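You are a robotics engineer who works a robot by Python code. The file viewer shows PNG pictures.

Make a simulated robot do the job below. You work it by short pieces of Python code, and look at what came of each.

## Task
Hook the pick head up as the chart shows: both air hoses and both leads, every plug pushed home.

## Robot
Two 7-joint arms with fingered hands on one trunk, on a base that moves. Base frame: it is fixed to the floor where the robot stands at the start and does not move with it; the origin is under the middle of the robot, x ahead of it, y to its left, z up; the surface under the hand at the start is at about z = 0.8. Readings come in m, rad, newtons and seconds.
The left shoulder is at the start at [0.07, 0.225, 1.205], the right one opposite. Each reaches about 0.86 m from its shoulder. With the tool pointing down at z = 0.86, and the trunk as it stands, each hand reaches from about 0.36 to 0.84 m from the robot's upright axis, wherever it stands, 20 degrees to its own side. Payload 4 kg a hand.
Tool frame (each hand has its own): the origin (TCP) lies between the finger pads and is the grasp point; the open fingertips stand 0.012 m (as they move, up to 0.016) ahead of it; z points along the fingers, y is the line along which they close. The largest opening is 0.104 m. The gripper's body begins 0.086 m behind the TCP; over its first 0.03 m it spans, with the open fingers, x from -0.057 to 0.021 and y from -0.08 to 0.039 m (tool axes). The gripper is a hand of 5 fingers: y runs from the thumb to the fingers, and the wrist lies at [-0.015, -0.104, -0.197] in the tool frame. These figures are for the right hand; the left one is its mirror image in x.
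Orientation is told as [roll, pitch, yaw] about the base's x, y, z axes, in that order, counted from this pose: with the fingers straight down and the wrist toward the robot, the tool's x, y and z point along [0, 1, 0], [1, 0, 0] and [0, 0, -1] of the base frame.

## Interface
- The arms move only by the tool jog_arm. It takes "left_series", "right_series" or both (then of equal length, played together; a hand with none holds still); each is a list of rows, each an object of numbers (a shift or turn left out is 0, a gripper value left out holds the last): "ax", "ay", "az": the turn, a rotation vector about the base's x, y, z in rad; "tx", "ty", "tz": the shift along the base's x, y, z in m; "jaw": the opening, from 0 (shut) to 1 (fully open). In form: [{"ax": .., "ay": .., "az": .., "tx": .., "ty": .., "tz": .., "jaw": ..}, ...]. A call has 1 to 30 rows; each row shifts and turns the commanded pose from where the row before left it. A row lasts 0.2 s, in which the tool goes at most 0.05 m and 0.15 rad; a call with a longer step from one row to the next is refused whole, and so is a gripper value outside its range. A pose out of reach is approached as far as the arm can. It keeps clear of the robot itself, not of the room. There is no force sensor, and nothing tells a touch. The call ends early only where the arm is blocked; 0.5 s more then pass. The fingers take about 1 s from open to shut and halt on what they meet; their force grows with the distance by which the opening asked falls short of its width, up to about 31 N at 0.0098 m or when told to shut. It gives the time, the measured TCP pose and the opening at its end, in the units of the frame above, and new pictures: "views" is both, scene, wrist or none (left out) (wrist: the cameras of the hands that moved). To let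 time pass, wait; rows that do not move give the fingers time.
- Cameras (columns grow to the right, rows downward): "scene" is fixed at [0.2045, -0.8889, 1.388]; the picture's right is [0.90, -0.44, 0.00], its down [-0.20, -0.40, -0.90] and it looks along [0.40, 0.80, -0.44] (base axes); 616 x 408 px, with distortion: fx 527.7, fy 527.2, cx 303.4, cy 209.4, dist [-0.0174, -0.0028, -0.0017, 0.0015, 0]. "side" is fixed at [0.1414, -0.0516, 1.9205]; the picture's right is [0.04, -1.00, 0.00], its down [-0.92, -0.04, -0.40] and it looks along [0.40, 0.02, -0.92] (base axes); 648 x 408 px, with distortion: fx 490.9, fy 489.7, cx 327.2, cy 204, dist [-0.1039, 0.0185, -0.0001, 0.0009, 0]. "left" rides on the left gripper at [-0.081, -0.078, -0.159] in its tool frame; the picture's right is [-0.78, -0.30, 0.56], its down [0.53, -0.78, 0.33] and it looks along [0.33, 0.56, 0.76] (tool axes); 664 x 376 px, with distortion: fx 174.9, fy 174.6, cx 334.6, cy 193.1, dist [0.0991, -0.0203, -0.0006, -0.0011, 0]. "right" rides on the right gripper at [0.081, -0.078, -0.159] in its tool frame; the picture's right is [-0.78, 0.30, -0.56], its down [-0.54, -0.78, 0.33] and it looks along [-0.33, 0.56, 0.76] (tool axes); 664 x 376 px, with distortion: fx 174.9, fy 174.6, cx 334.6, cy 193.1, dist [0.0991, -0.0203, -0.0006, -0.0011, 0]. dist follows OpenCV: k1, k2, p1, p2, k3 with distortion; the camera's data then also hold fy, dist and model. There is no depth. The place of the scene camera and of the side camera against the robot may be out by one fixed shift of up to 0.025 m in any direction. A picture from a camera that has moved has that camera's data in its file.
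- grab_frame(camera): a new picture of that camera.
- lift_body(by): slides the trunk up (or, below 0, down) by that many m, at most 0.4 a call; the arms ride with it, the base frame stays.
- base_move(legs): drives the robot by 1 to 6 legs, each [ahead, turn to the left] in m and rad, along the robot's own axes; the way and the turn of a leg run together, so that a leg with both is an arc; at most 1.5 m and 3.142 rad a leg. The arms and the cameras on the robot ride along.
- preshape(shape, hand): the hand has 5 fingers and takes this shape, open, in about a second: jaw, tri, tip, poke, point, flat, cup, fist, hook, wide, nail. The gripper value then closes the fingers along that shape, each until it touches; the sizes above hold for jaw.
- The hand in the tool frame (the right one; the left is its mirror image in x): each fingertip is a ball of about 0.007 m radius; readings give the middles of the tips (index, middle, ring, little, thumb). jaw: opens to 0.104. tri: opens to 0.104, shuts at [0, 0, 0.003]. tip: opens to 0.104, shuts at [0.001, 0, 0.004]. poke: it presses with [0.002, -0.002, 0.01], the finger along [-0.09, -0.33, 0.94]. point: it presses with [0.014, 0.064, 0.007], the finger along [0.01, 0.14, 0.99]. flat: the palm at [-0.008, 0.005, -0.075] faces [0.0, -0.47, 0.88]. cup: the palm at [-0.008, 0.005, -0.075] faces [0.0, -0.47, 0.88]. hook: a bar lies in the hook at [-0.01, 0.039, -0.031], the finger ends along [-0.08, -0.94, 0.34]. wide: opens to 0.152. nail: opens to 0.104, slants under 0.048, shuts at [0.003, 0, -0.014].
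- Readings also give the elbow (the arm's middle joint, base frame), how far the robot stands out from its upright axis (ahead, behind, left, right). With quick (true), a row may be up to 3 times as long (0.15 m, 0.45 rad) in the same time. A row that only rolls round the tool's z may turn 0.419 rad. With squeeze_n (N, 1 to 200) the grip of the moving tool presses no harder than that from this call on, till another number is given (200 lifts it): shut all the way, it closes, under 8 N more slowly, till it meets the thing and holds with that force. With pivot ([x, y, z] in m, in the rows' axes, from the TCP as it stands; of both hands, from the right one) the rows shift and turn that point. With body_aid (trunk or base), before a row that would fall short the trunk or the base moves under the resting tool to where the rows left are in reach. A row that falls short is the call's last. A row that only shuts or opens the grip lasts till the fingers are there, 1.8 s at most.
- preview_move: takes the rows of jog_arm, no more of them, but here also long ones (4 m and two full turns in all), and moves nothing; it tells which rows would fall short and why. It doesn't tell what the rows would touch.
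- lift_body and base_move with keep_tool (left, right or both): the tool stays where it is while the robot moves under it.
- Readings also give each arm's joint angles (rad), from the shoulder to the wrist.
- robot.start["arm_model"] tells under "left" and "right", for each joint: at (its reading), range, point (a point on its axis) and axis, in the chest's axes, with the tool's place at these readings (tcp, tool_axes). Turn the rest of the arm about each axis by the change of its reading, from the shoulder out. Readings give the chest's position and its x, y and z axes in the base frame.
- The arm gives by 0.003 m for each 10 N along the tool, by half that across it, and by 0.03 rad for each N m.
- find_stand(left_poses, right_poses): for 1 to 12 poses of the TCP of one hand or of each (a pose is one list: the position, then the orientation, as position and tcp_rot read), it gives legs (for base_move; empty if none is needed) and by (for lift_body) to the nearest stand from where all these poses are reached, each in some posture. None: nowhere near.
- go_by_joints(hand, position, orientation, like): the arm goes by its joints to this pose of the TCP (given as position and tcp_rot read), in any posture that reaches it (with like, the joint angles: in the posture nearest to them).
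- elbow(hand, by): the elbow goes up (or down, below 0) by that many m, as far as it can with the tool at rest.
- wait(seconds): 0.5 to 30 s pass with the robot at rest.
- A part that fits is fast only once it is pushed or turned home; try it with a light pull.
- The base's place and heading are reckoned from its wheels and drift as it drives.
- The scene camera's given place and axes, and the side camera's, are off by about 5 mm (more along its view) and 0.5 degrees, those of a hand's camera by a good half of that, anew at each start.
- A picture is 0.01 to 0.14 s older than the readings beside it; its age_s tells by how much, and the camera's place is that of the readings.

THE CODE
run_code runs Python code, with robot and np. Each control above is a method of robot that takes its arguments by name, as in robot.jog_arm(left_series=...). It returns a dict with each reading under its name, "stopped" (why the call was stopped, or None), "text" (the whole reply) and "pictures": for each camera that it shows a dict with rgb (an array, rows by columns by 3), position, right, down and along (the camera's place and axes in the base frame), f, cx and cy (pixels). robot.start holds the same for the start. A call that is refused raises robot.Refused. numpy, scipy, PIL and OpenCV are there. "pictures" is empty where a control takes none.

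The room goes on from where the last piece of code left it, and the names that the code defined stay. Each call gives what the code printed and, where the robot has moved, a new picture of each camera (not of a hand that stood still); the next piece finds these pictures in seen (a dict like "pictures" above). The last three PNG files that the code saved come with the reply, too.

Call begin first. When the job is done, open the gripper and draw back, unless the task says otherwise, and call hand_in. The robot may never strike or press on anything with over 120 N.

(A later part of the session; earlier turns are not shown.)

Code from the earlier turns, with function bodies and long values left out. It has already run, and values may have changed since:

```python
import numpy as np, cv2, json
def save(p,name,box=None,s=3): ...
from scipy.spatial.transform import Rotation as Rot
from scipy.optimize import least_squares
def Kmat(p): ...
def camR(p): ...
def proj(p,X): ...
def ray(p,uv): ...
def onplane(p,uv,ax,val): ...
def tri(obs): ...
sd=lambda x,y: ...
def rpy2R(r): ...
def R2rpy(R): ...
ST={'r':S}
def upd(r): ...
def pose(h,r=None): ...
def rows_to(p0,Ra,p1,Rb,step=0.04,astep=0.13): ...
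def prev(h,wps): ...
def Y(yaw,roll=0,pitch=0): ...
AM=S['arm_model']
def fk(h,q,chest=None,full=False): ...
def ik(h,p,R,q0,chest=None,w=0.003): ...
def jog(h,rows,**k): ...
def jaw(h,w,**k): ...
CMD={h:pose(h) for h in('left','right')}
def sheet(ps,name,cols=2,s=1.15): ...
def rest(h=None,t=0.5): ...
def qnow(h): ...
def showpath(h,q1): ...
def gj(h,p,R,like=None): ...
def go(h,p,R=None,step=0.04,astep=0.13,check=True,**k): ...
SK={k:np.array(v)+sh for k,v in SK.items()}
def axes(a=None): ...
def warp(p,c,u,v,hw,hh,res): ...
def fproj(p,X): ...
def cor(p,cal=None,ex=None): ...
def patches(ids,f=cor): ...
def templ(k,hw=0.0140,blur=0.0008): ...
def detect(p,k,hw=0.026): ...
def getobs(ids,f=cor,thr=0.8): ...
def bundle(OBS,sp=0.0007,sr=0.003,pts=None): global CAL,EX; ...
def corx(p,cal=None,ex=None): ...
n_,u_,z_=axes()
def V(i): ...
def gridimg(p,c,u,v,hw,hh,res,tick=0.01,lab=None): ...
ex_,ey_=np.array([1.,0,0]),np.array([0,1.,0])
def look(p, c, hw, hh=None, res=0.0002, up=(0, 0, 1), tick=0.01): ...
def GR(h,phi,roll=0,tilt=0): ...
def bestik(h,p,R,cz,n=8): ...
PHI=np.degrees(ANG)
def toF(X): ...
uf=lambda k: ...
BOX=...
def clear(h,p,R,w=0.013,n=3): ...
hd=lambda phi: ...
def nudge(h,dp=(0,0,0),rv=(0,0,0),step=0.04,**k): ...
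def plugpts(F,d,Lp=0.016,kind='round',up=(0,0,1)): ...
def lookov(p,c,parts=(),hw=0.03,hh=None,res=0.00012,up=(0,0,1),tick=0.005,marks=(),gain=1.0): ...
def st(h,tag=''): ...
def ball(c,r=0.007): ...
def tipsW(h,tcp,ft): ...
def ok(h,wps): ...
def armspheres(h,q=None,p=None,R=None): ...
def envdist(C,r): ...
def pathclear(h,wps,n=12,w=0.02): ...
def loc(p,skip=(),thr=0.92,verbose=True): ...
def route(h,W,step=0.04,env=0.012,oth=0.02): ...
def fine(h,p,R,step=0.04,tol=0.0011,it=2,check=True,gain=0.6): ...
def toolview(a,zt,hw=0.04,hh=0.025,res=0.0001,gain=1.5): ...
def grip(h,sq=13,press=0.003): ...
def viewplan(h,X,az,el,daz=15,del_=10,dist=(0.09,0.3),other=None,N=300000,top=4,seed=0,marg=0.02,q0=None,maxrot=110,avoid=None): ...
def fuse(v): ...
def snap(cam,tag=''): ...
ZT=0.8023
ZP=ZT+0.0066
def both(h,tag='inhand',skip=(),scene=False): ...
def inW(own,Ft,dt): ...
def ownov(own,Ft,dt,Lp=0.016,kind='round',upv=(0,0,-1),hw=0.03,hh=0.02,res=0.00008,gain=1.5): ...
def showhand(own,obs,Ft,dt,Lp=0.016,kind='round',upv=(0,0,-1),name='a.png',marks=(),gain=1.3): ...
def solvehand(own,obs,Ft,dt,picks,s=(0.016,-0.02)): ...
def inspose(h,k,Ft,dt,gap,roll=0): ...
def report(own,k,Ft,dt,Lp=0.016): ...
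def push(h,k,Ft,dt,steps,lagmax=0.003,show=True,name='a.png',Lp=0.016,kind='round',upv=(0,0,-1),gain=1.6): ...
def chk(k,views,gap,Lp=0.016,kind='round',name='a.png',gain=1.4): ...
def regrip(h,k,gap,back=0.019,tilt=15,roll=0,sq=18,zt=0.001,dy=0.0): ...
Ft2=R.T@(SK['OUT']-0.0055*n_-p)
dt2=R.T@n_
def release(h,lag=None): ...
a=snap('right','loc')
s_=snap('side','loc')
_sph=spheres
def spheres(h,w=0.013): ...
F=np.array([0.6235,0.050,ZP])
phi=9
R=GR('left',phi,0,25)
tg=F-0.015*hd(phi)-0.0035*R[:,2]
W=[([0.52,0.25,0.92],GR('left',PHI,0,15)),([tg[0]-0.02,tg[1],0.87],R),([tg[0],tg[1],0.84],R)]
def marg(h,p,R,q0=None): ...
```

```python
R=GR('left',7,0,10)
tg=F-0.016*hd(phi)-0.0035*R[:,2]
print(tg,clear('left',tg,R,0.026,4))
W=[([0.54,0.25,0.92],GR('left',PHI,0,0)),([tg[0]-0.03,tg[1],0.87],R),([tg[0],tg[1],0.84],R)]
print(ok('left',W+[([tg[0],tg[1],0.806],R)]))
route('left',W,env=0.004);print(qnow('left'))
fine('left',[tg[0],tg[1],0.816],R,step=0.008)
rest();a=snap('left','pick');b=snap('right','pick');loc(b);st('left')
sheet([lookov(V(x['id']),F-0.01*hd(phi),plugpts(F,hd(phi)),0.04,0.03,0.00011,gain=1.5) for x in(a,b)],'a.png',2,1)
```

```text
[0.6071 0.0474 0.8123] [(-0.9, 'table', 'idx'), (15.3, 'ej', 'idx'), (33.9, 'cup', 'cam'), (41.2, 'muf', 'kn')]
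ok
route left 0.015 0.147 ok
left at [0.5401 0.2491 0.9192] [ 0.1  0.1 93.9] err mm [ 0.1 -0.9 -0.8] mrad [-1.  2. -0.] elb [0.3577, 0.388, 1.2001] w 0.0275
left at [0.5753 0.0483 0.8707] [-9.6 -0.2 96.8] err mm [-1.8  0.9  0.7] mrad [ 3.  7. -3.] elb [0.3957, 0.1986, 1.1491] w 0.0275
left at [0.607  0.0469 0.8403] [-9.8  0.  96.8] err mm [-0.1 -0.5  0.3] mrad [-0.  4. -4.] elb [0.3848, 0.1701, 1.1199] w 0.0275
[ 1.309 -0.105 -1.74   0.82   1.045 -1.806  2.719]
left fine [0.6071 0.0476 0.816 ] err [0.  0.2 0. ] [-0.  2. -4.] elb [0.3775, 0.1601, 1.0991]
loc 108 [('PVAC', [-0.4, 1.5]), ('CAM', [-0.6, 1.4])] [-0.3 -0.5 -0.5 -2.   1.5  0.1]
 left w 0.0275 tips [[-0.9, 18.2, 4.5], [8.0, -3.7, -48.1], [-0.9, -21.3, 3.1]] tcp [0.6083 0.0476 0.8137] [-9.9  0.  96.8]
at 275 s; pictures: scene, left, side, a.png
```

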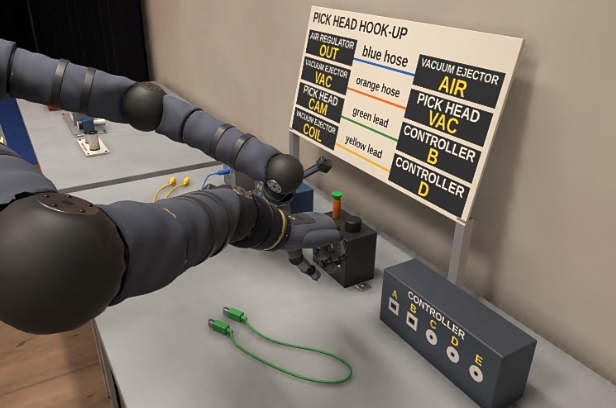

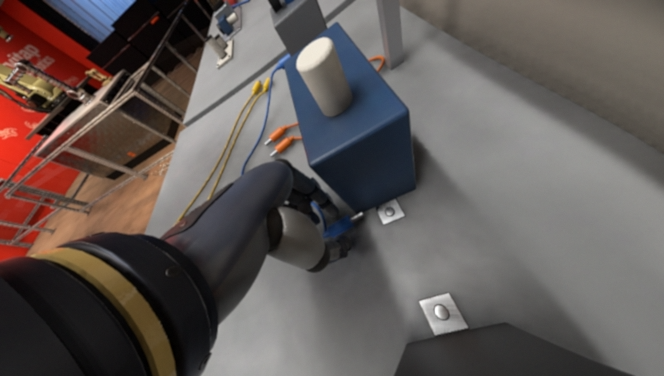

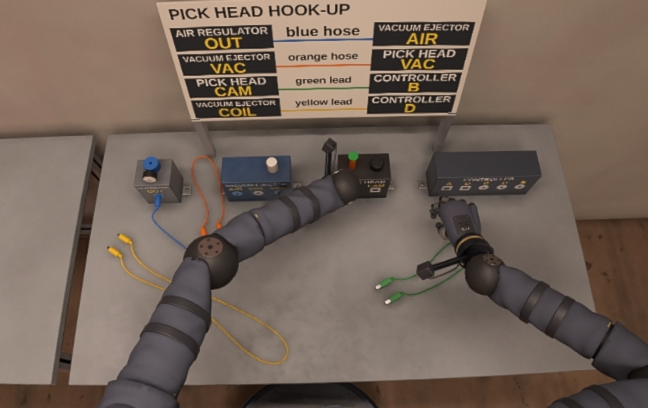

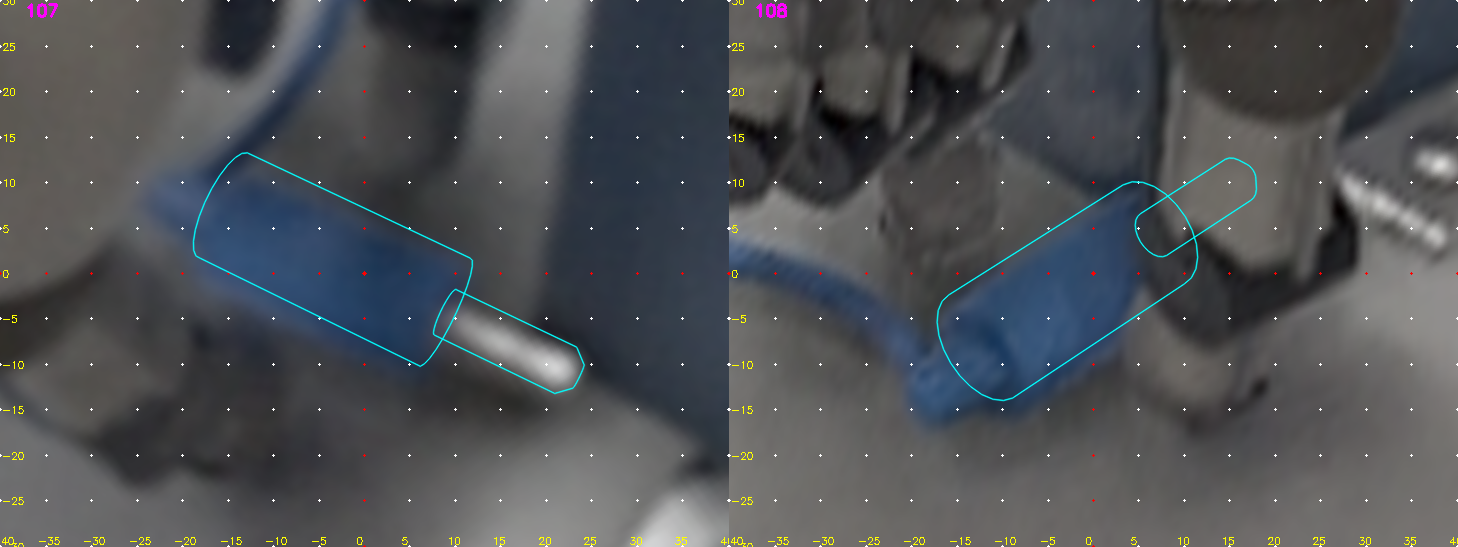

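```python
grip('left',sq=12)
nudge('left',[-0.04,0.0,0.015],step=0.012);st('left')
own,ob=both('left')
Ft=np.array([-0.0155,-0.002,0.006]);dt=np.array([-0.985,0.0,0.17])
showhand(own,[ob],Ft,dt)
```

```text
contact cmd 0.8085 left w 0.0231 tips [[0.3, 17.6, 3.6], [8.0, -3.7, -48.1], [-1.3, -18.0, 1.8]] tcp [0.6074 0.0478 0.8116] [-10.1  -0.   96.9]
4N left w 0.0102 tips [[-0.5, 11.3, 4.7], [8.4, -3.0, -47.4], [-1.3, -15.3, 2.8]] tcp [0.6074 0.0454 0.8125] [-10.1   0.3  96.8]
press left w 0.0096 tips [[-0.2, 10.4, 3.1], [9.1, -2.2, -50.9], [0.4, -13.7, 3.2]] tcp [0.6078 0.045  0.8121] [-10.    0.5  96.8]
sq left w 0.0071 tips [[-3.1, 8.6, 3.9], [9.0, -2.7, -56.9], [-0.9, -14.2, 3.0]] tcp [0.6076 0.0449 0.8122] [-10.    0.5  96.8]
lifted left w 0.0089 tips [[-1.3, 10.8, 3.0], [9.1, -2.6, -58.0], [-0.9, -12.8, 2.7]] tcp [0.6078 0.0482 0.8277] [-9.9  0.1 96.8]
 left w 0.0083 tips [[-1.3, 10.8, 3.0], [8.2, -2.9, -58.6], [-0.9, -12.8, 2.7]] tcp [0.5663 0.0462 0.844 ] [-9.9  0.2 96.8]
loc 110 [('PVAC', [-0.2, 0.6]), ('CAM', [-0.3, 0.5])] [-0.1 -0.2 -0.2 -0.8  0.6  0. ]
at 283 s; pictures: scene, left, side, a.png
```

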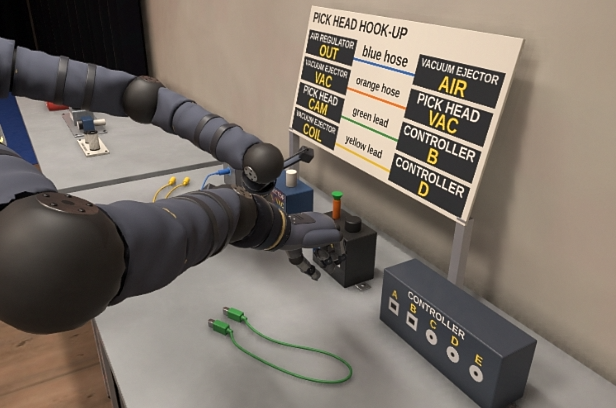

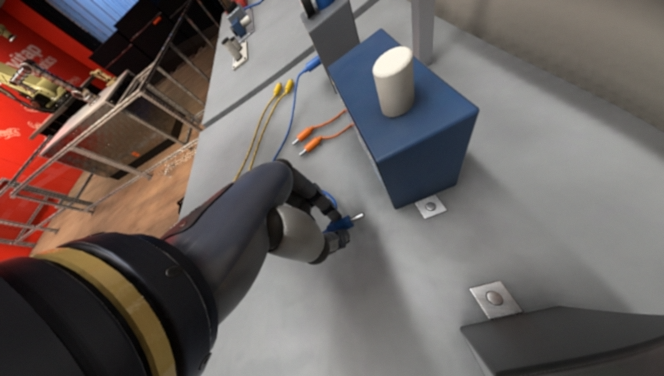

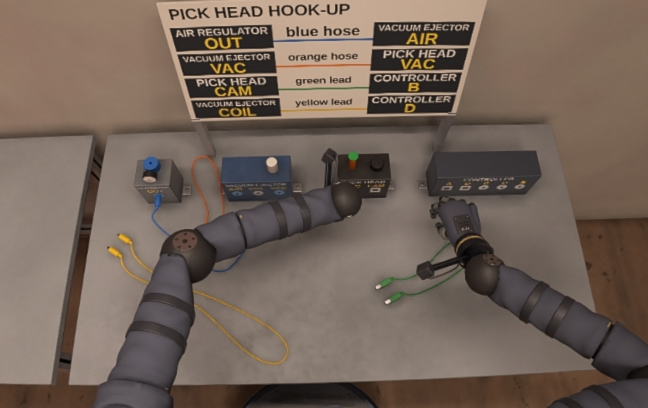

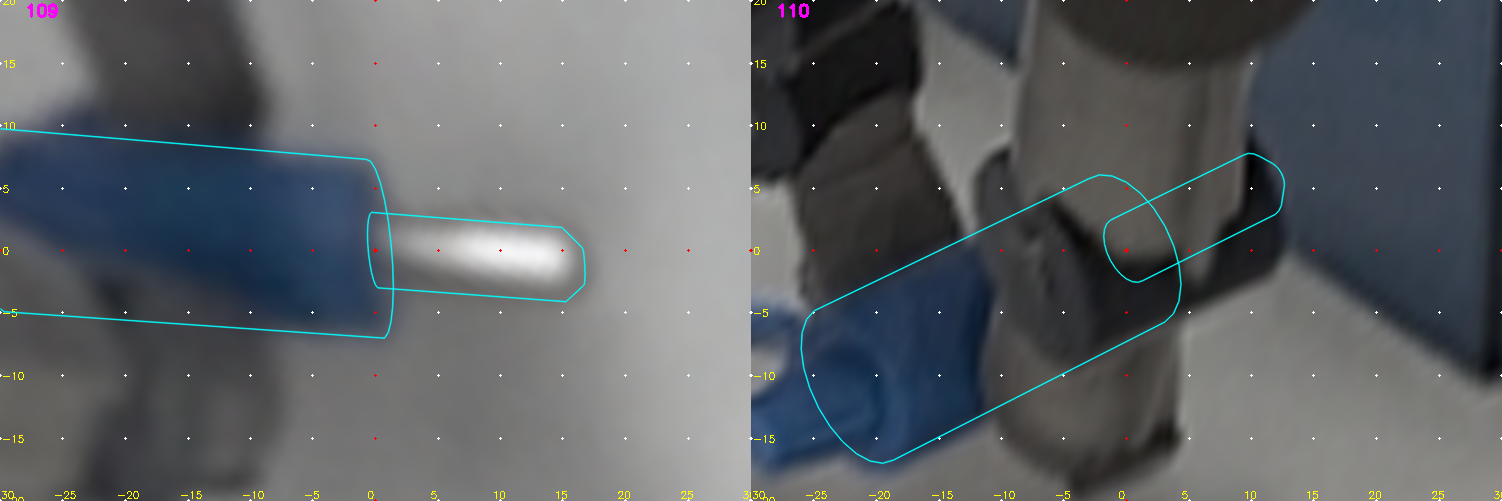

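```python
R=GR('left',PHI,-20,10)
route('left',[([0.52,0.09,0.87],GR('left',PHI,-10,10)),([0.515,0.175,0.865],R),(SK['AIR']-0.075*n_+0.005*z_,R)],step=0.015);st('left')
fut=ik('left',SK['AIR']-0.02*n_,R,qnow('left'))[0]
vp=viewplan('right',SK['AIR']-0.025*n_,-108,18,8,8,dist=(0.10,0.3),top=8,avoid=armspheres('left',fut),maxrot=80)
```

```text
route left 0.029 0.143 ok
left at [0.5212 0.089  0.8686] [-10.1  10.   92.1] err mm [ 1.2 -1.  -1.4] mrad [-3.  1. -1.] elb [0.3754, 0.3136, 1.1088] w 0.0078
left at [0.5168 0.1758 0.865 ] [-10.8  19.5  90.1] err mm [1.8 0.8 0. ] mrad [ 4. -2. -3.] elb [0.3235, 0.417, 1.1152] w 0.0078
left at [0.5451 0.1785 0.8561] [-10.7  19.5  90.2] err mm [ 0.2 -1.3  0.7] mrad [ 3. -0. -2.] elb [0.3321, 0.4098, 1.1131] w 0.0078
 left w 0.0078 tips [[-1.3, 10.8, 3.0], [8.2, -2.9, -58.6], [0.2, -13.0, 3.3]] tcp [0.5451 0.1785 0.8561] [-10.7  19.5  90.2]
0 [0.6969 0.0799 0.9735] [-70. -45.  99.] dist 0.189 az,el [-112.   16.] uv 88 69 q [ 1.43  0.2  -2.19  1.21 -1.25 -0.91  2.21]
1 [0.7099 0.0784 0.9633] [-51. -44.  85.] dist 0.201 az,el [-111.   25.] uv 84 94 q [ 1.41  0.26 -2.03  1.23 -1.2  -0.6   2.24]
2 [0.7011 0.1015 0.9751] [-67. -38. 102.] dist 0.192 az,el [-108.   20.] uv 120 78 q [ 1.51  0.15 -2.27  1.16 -1.31 -0.79  2.31]
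3 [0.7006 0.0858 0.9707] [-71. -40. 102.] dist 0.194 az,el [-108.   15.] uv 122 62 q [ 1.47  0.17 -2.27  1.16 -1.3  -0.88  2.28]
4 [0.7048 0.0955 0.9733] [-65. -44. 103.] dist 0.197 az,el [-106.   19.] uv 101 91 q [ 1.51  0.12 -2.35  1.09 -1.34 -0.89  2.52]
5 [0.6939 0.0473 0.9782] [-64. -51.  99.] dist 0.23 az,el [-108.   16.] uv 72 93 q [ 1.48  0.27 -2.28  1.23 -1.35 -0.97  2.49]
6 [0.6775 0.0561 0.963 ] [-55. -58.  93.] dist 0.228 az,el [-114.   15.] uv 105 152 q [ 1.43  0.27 -2.26  1.24 -1.34 -0.99  2.58]
7 [0.708  0.0784 0.9975] [-67. -36. 105.] dist 0.229 az,el [-102.   23.] uv 95 58 q [ 0.97  0.29 -1.14  1.17 -0.13  0.28  0.26]
at 288 s; pictures: scene, left, side
```

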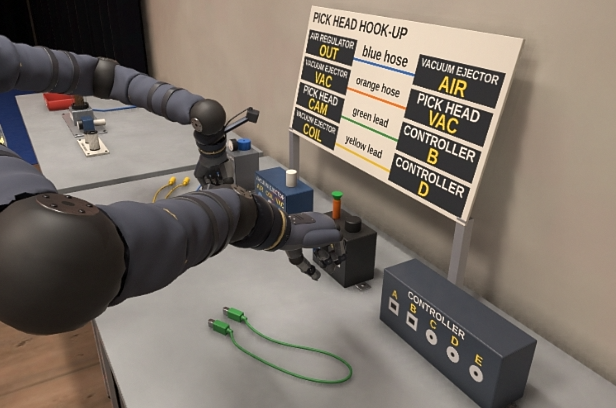

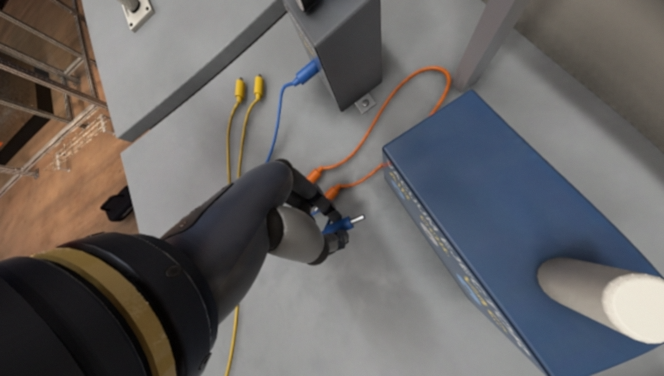

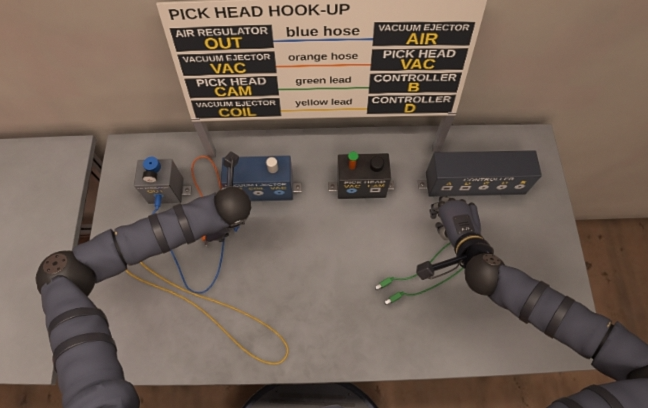

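```python
route('right',[([0.55,-0.08,0.92],Y(40,0,-30)),([0.615,0.012,0.885],Y(55,-10,-35))])
own,ob=both('left');print(V(ob['id'])['position'])
showhand(own,[ob],Ft,dt)
```

```text
route right 0.021 0.126 ok
right at [ 0.5528 -0.0829  0.921 ] [ -0.2 -29.7  40.3] err mm [ 2.8 -2.9  1. ] mrad [-6.  2.  4.] elb [0.2788, -0.4742, 1.1423] w 0.0078
right at [0.6162 0.0107 0.8909] [-10.  -34.4  55.2] err mm [ 1.2 -1.3  5.9] mrad [-9.  6.  3.] elb [0.3309, -0.3906, 1.0935] w 0.0078
loc 112 [('AIR', [1.4, 0.5]), ('COIL', [1.3, 0.5]), ('EVAC', [1.1, 0.5]), ('PVAC', [1.0, 0.7])] [-0.3  0.9 -0.4  1.   0.4  0.7]
[ 0.4466 -0.0489  0.9664]
at 291 s; pictures: scene, right, side, a.png
```

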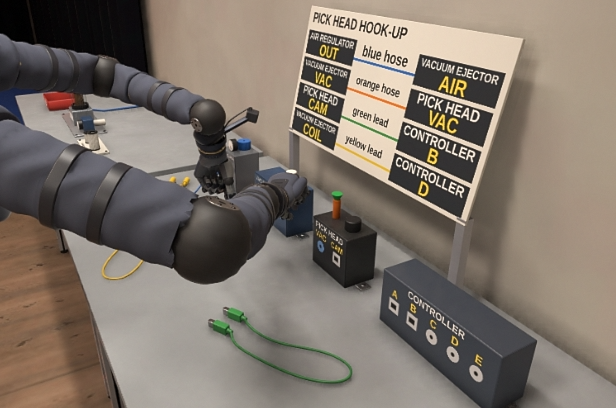

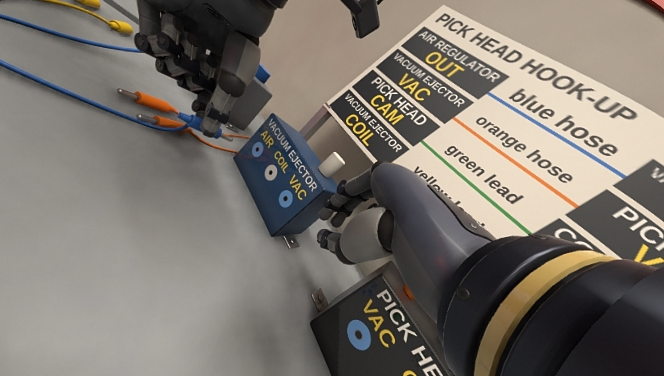

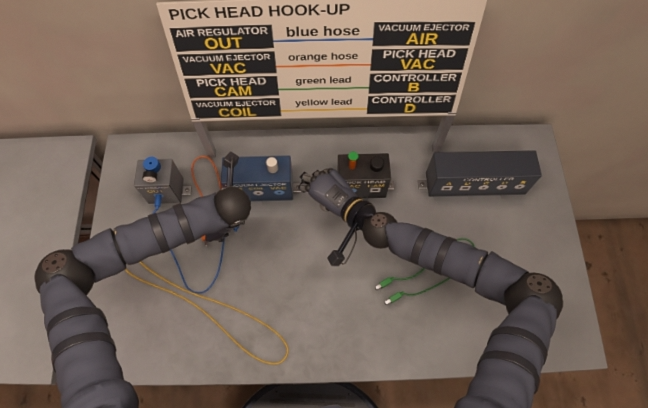

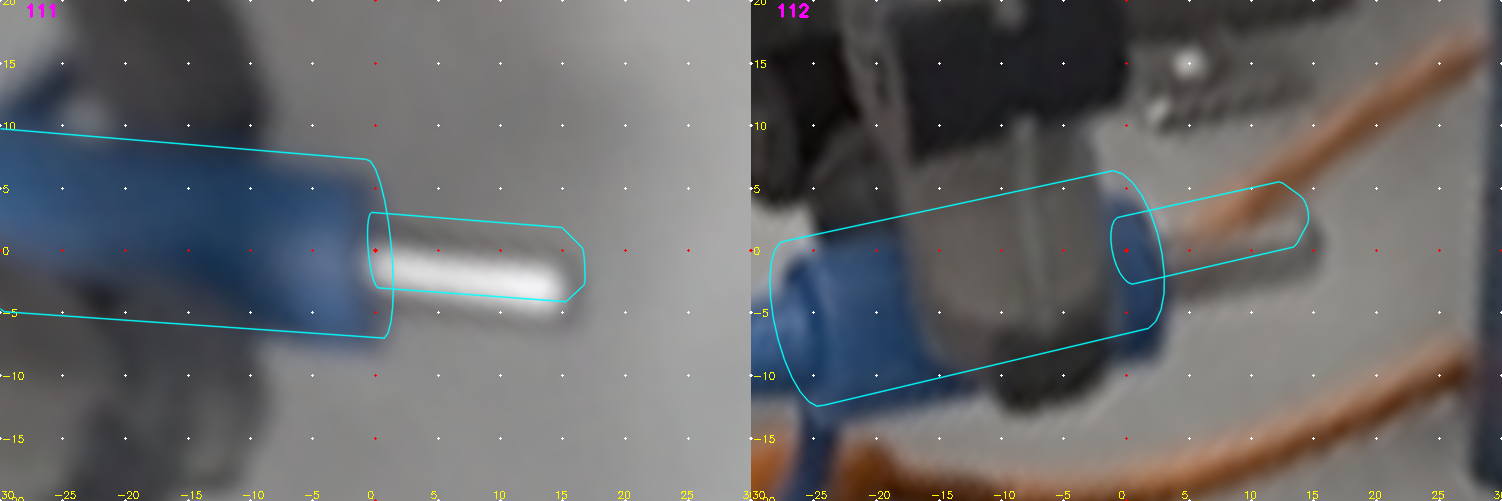

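```python
Ft,dt=solvehand(own,[ob],Ft,dt,[[(-0.2,-2.2),(-0.2,-0.5)],[(0.9,-2.7),(0.6,-1.6)]])
def inspose(h,k,Ft,dt,gap,R=None):
    R=CMD[h][1] if R is None else R
    d=R@dt;ax=np.cross(d,n_);R=Rot.from_rotvec(ax/max(np.linalg.norm(ax),1e-9)*np.arcsin(np.linalg.norm(ax))).as_matrix()@R
    return SK[k]-gap*n_-R@Ft,R
p,R=inspose('left','AIR',Ft,dt,0.028);print(p,np.degrees(R2rpy(R)),clear('left',p+0.023*n_,R))
fine('left',p,R,step=0.012)
own,ob=both('left','ins');report(own,'AIR',Ft,dt);st('left')
showhand(own,[ob],Ft,dt,marks=[SK['AIR']],gain=1.5)
```

```text
Ft [-14.9  -2.7   8. ] dt [-0.978 -0.03   0.205] res [ 0.24 -0.09  0.38 -0.23 -0.19  0.05 -0.59  0.14]
[0.5754 0.1856 0.8542] [-11.2332  19.6745  95.738 ] [(13.1, 'ej', 'th'), (36.6, 'table', 'idx'), (66.7, 'muf', 'th3')]
left fine [0.5763 0.1851 0.854 ] err [ 0.9 -0.5 -0.2] [-3.  2. -2.] elb [0.3412, 0.389, 1.1169]
loc 114 [('AIR', [1.6, 0.6]), ('COIL', [1.3, 0.5]), ('EVAC', [1.1, 0.5]), ('PVAC', [0.9, 0.7])] [-0.4  0.8 -0.4  1.2  0.4  1. ]
tip rel socket (along,right,up) mm [-12.4   0.9  -0.2] dir (right,up) deg [ 0.1 -0.1] shoulder gap 28.4
 left w 0.0078 tips [[-1.3, 10.8, 3.0], [8.2, -2.9, -58.6], [0.2, -13.0, 3.3]] tcp [0.575  0.1846 0.8542] [-11.1  19.8  95.7]
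at 293 s; pictures: scene, left, side, a.png
```

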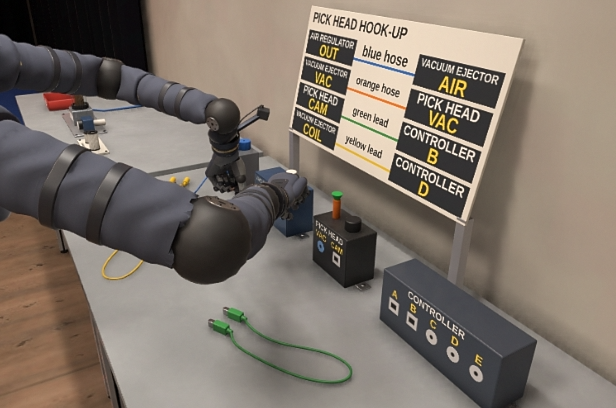

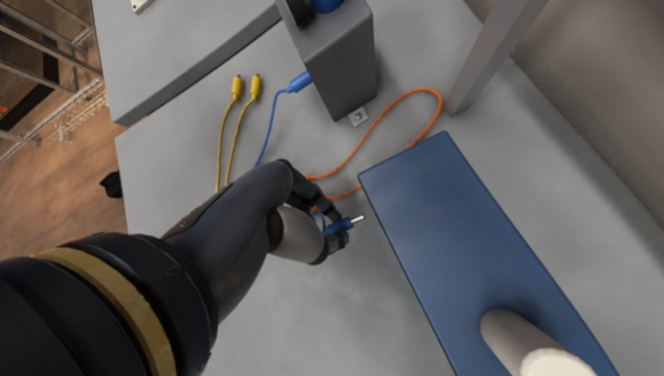

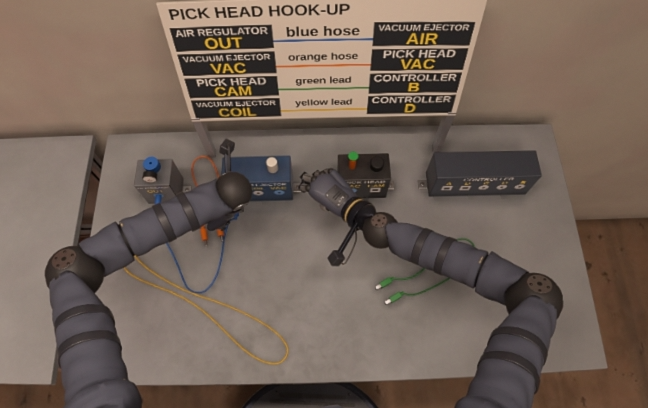

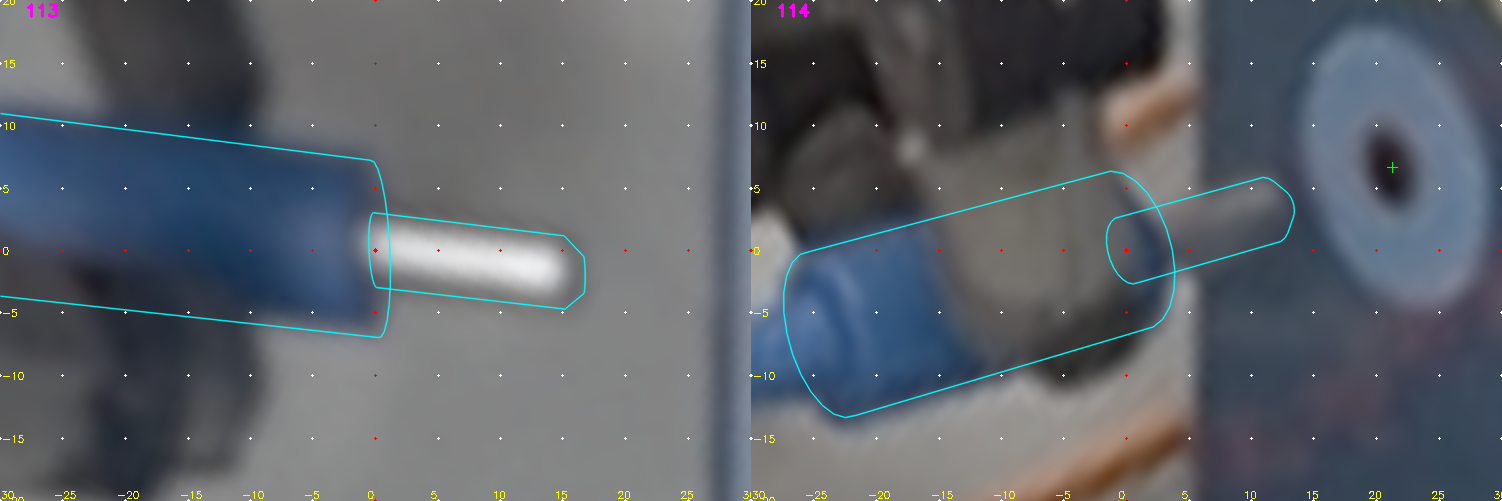

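```python
LASTOB=ob
push('left','AIR',Ft,dt,[0.009*n_-0.0005*u_,0.003,0.003,0.003,0.003,0.002,0.002,0.002],lagmax=0.003)
```

```text
gap 19.2 right 1.0 up 1.1 lag 0.2 rot [ 0.  1. -1.] w 0.0078 [[-1.3, 10.8, 3.0], [8.2, -2.9, -58.6], [0.2, -13.0, 3.3]]
gap 16.3 right 0.5 up 0.2 lag 0.3 rot [ 0.  1. -1.] w 0.0078 [[-1.3, 10.8, 3.0], [8.2, -2.9, -58.6], [0.2, -13.0, 3.3]]
gap 12.2 right 1.3 up 0.7 lag -0.8 rot [ 0.  1. -1.] w 0.0078 [[-1.3, 10.8, 3.0], [8.2, -2.9, -58.6], [0.2, -13.0, 3.3]]
gap 11.3 right 1.5 up 2.0 lag 1.3 rot [ 0.  1. -1.] w 0.0078 [[-1.3, 10.8, 3.0], [8.2, -2.9, -58.6], [0.2, -13.0, 3.3]]
gap 8.9 right 2.1 up 1.1 lag 1.9 rot [ 0.  2. -2.] w 0.007 [[-1.3, 10.8, 3.0], [8.2, -2.9, -58.6], [1.3, -12.4, 3.4]]
gap 7.7 right 1.3 up 1.5 lag 2.7 rot [ 0.  2. -2.] w 0.0077 [[-1.3, 10.8, 3.0], [7.8, -2.0, -58.3], [1.3, -12.4, 3.4]]
gap 4.2 right 1.0 up 1.5 lag 1.2 rot [ 0.  2. -2.] w 0.0077 [[-1.3, 10.8, 3.0], [7.8, -2.0, -58.3], [1.3, -12.4, 3.4]]
gap 3.9 right 1.0 up 1.4 lag 2.9 rot [ 0.  2. -2.] w 0.0077 [[-1.3, 10.8, 3.0], [7.8, -2.0, -58.3], [1.3, -12.4, 3.4]]
at 298 s; pictures: scene, left, side, a.png
```

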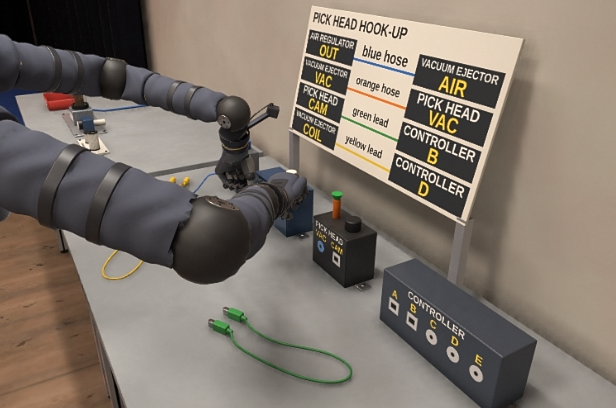

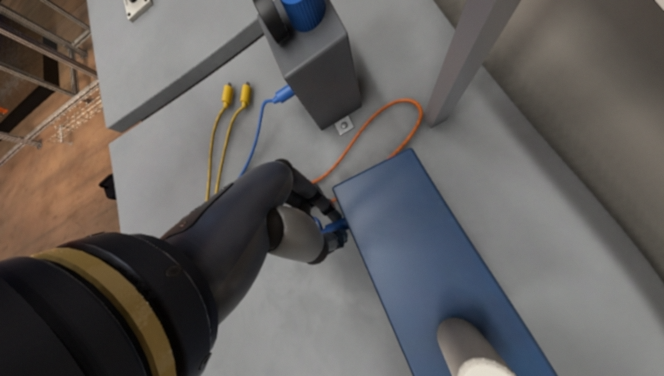

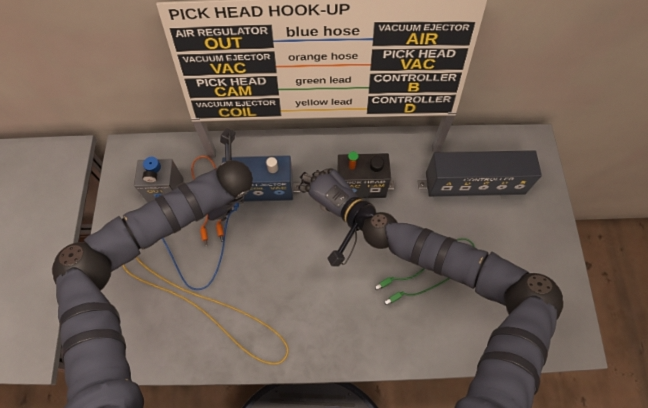

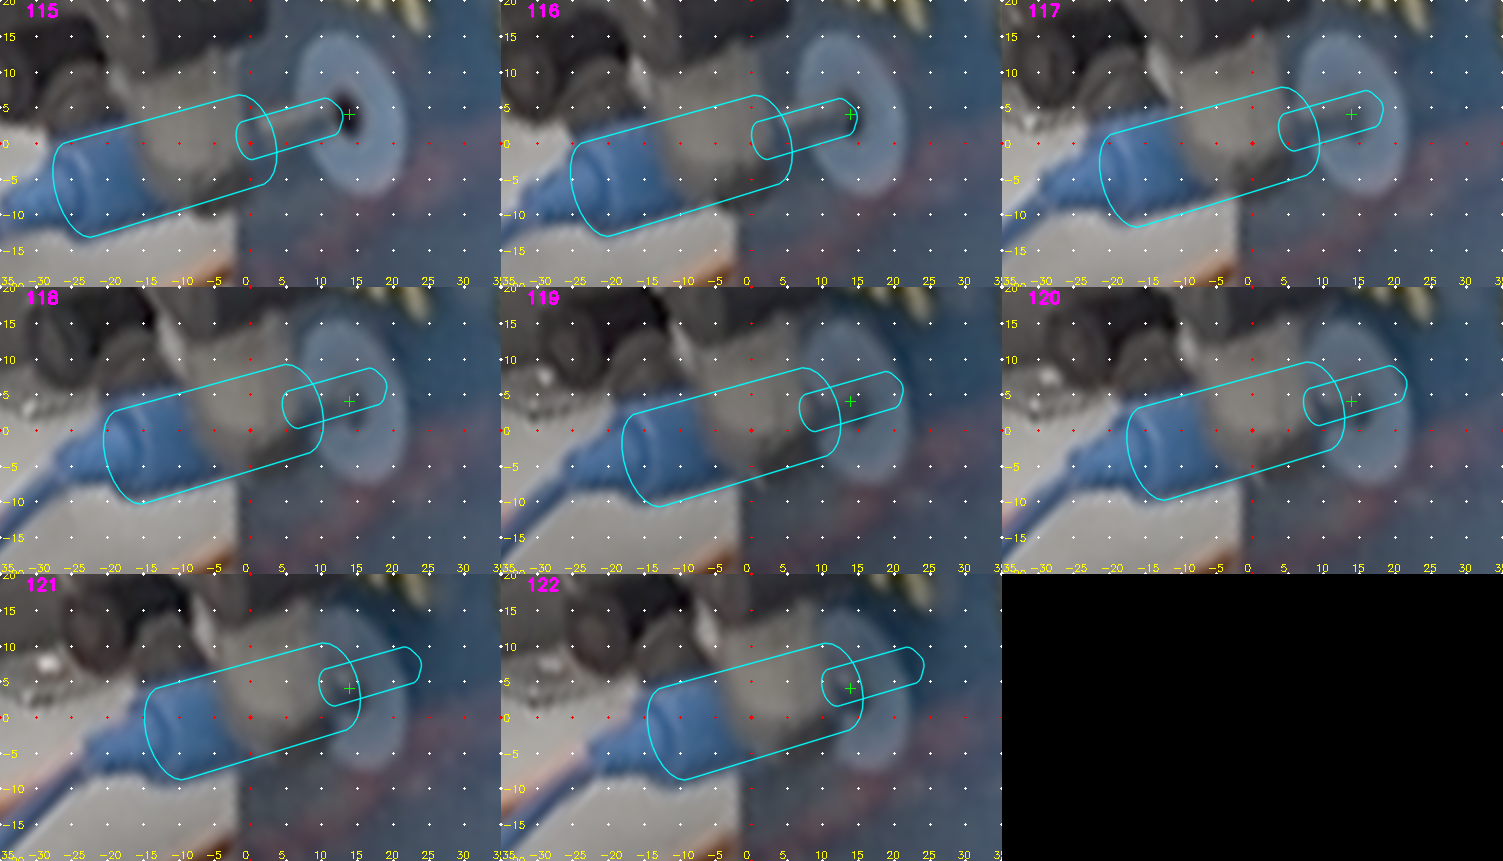

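```python
def toRelief(h,k,gap,tilt=30,roll=0,back=0.0355,w=0.022):
    p,R=pose(h);e=(CMD[h][0]-p)@n_
    nudge(h,-max(e-0.0005,0)*n_,step=0.004)
    jaw(h,w,squeeze_n=200)
    nudge(h,-0.016*CMD[h][1][:,2],step=0.008)
    R=GR(h,PHI,roll,tilt);tg=SK[k]-(gap+back)*n_-0.003*R[:,2]-0.0003*z_
    print(clear(h,tg+(gap+0.004)*n_,R,0.008,3))
    fine(h,tg-0.016*R[:,2],R,step=0.012)
    return tg,R
tg,R=toRelief('left','AIR',0.0055,30,-25)
own,ob=both('left','regrip');chk('AIR',[own,ob],0.0055,name='b.png')
fine('left',tg,R,step=0.008)
own,ob=both('left','regrip')
def chk2(k,views,gap,name='a.png',kind='round'):
    sheet([lookov(V(v['id']),SK[k]-0.03*n_,plugpts(SK[k]-gap*n_,n_,max(gap,0.002),kind),0.04,0.03,0.00011,gain=1.5,marks=[SK[k]]) for v in views],name,2,1)
chk2('AIR',[own,ob],0.0055)
```

```text
[(21.6, 'ej', 'idx'), (36.0, 'table', 'idx'), (86.6, 'muf', 'th2')]
left fine [0.5696 0.1889 0.8643] err [-0.1 -0.7 -0.7] [-4.  4. -1.] elb [0.2959, 0.4381, 1.0937]
loc 124 [('COIL', [0.5, -0.6]), ('EVAC', [0.5, -0.5]), ('PVAC', [0.7, -0.4])] [ 0.1  0.6  0.4  1.  -0.1  0.3]
left fine [0.5784 0.1829 0.8538] err [ 1.  -0.4  1.3] [ 4. -3.  2.] elb [0.2902, 0.4254, 1.0694]
loc 126 [('COIL', [0.5, -0.7]), ('EVAC', [0.5, -0.7]), ('PVAC', [0.7, -0.5])] [ 0.1  0.6  0.4  1.1 -0.2  0.3]
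at 306 s; pictures: scene, left, side, b.png, a.png
```

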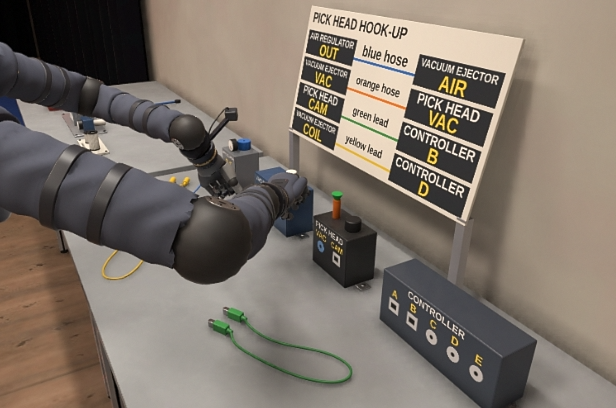

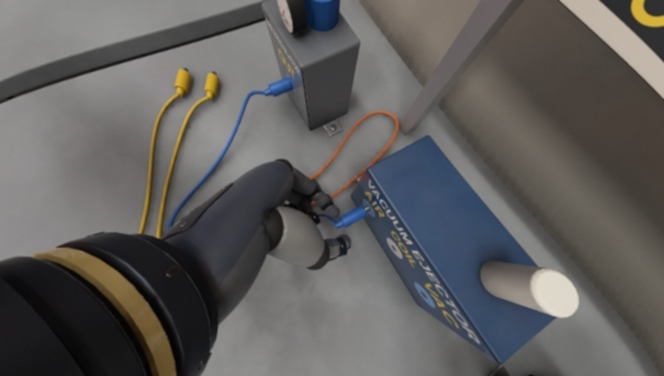

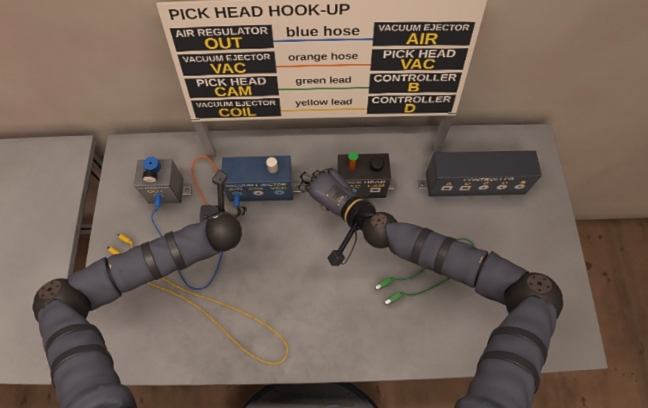

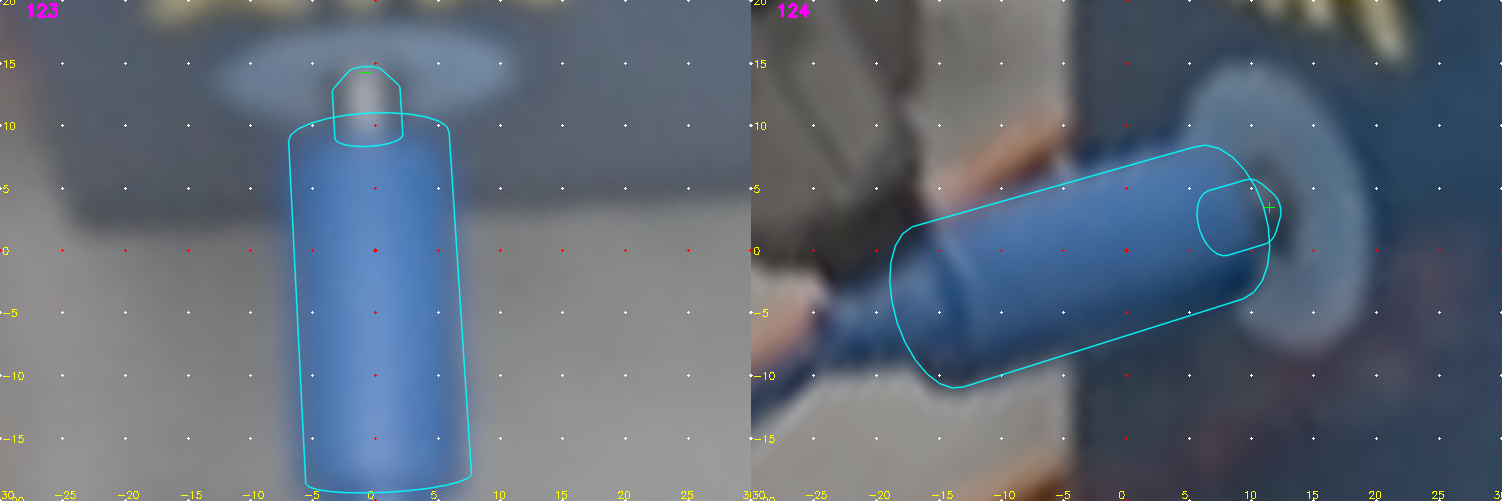

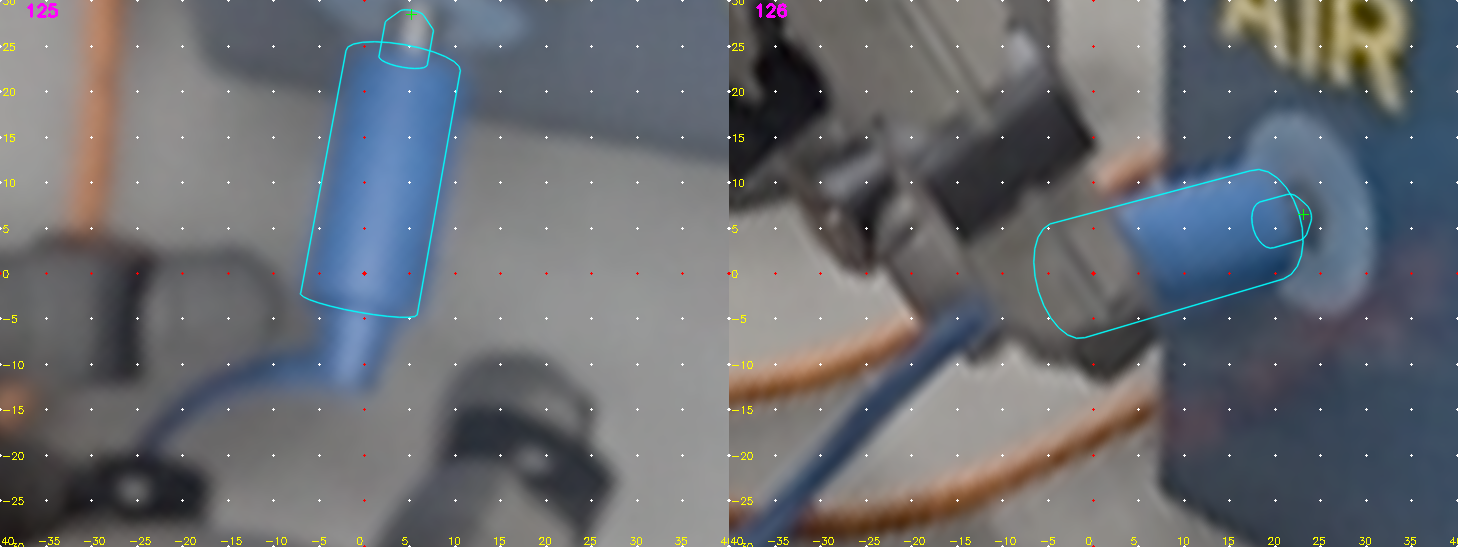

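```python
def seat(h,k,gap,n=7,lagmax=0.0062,fwd=0.001,sq=10,kind='round',Lp=0.016):
    global Ft2,dt2
    if fwd:nudge(h,fwd*n_)
    jaw(h,0,squeeze_n=5);jaw(h,0,squeeze_n=sq);st(h)
    p,R=pose(h);Ft2=R.T@(SK[k]-gap*n_-p);dt2=R.T@n_
    push(h,k,Ft2,dt2,[0.002]*n,lagmax=lagmax,kind=kind,Lp=Lp,upv=R.T@z_)
LASTOB=ob
seat('left','AIR',0.0055)
own=snap('left');chk2('AIR',[own],0,'b.png')
```

```text
left w 0.0 tips [[-0.9, 6.7, 5.2], [9.3, -3.8, -57.3], [-1.5, -10.2, 1.6]] tcp [0.5775 0.1847 0.854 ] [-32.4  21.1  80.9]
gap 5.0 right -0.1 up -0.9 lag 2.3 rot [6. 1. 1.] w 0.0 [[-1.3, 5.8, 5.1], [9.0, -3.6, -55.7], [-2.0, -10.7, 2.9]]
gap -0.1 right -2.1 up 4.9 lag -0.7 rot [ 6. -9.  5.] w 0.0 [[-2.8, 0.0, 3.0], [8.9, -4.0, -54.4], [5.3, -5.7, 0.9]]
gap -0.6 right -2.2 up 4.7 lag 0.8 rot [ 6. -7.  4.] w 0.0 [[-2.5, -0.6, 3.1], [8.9, -4.0, -54.4], [5.3, -5.7, 0.9]]
gap -1.3 right -3.8 up 5.6 lag 2.1 rot [ 5. -7.  4.] w 0.0 [[-2.5, -0.6, 3.1], [8.9, -4.0, -54.4], [6.9, -6.9, 0.9]]
gap -1.9 right -2.4 up 5.6 lag 3.5 rot [ 7. -6.  1.] w 0.0 [[-2.8, 0.5, 3.5], [8.9, -4.0, -54.4], [6.3, -4.7, 2.0]]
gap -2.2 right -2.9 up 5.6 lag 5.1 rot [ 7. -2.  1.] w 0.0 [[-1.6, 0.9, 3.5], [8.9, -4.0, -54.4], [7.0, -6.3, 2.4]]
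gap -3.9 right -3.2 up 7.4 lag 5.4 rot [ 6.  1. -0.] w 0.0 [[-3.1, 2.0, 3.6], [8.9, -4.0, -54.4], [7.0, -6.3, 2.4]]
at 313 s; pictures: scene, left, side, a.png, b.png
```

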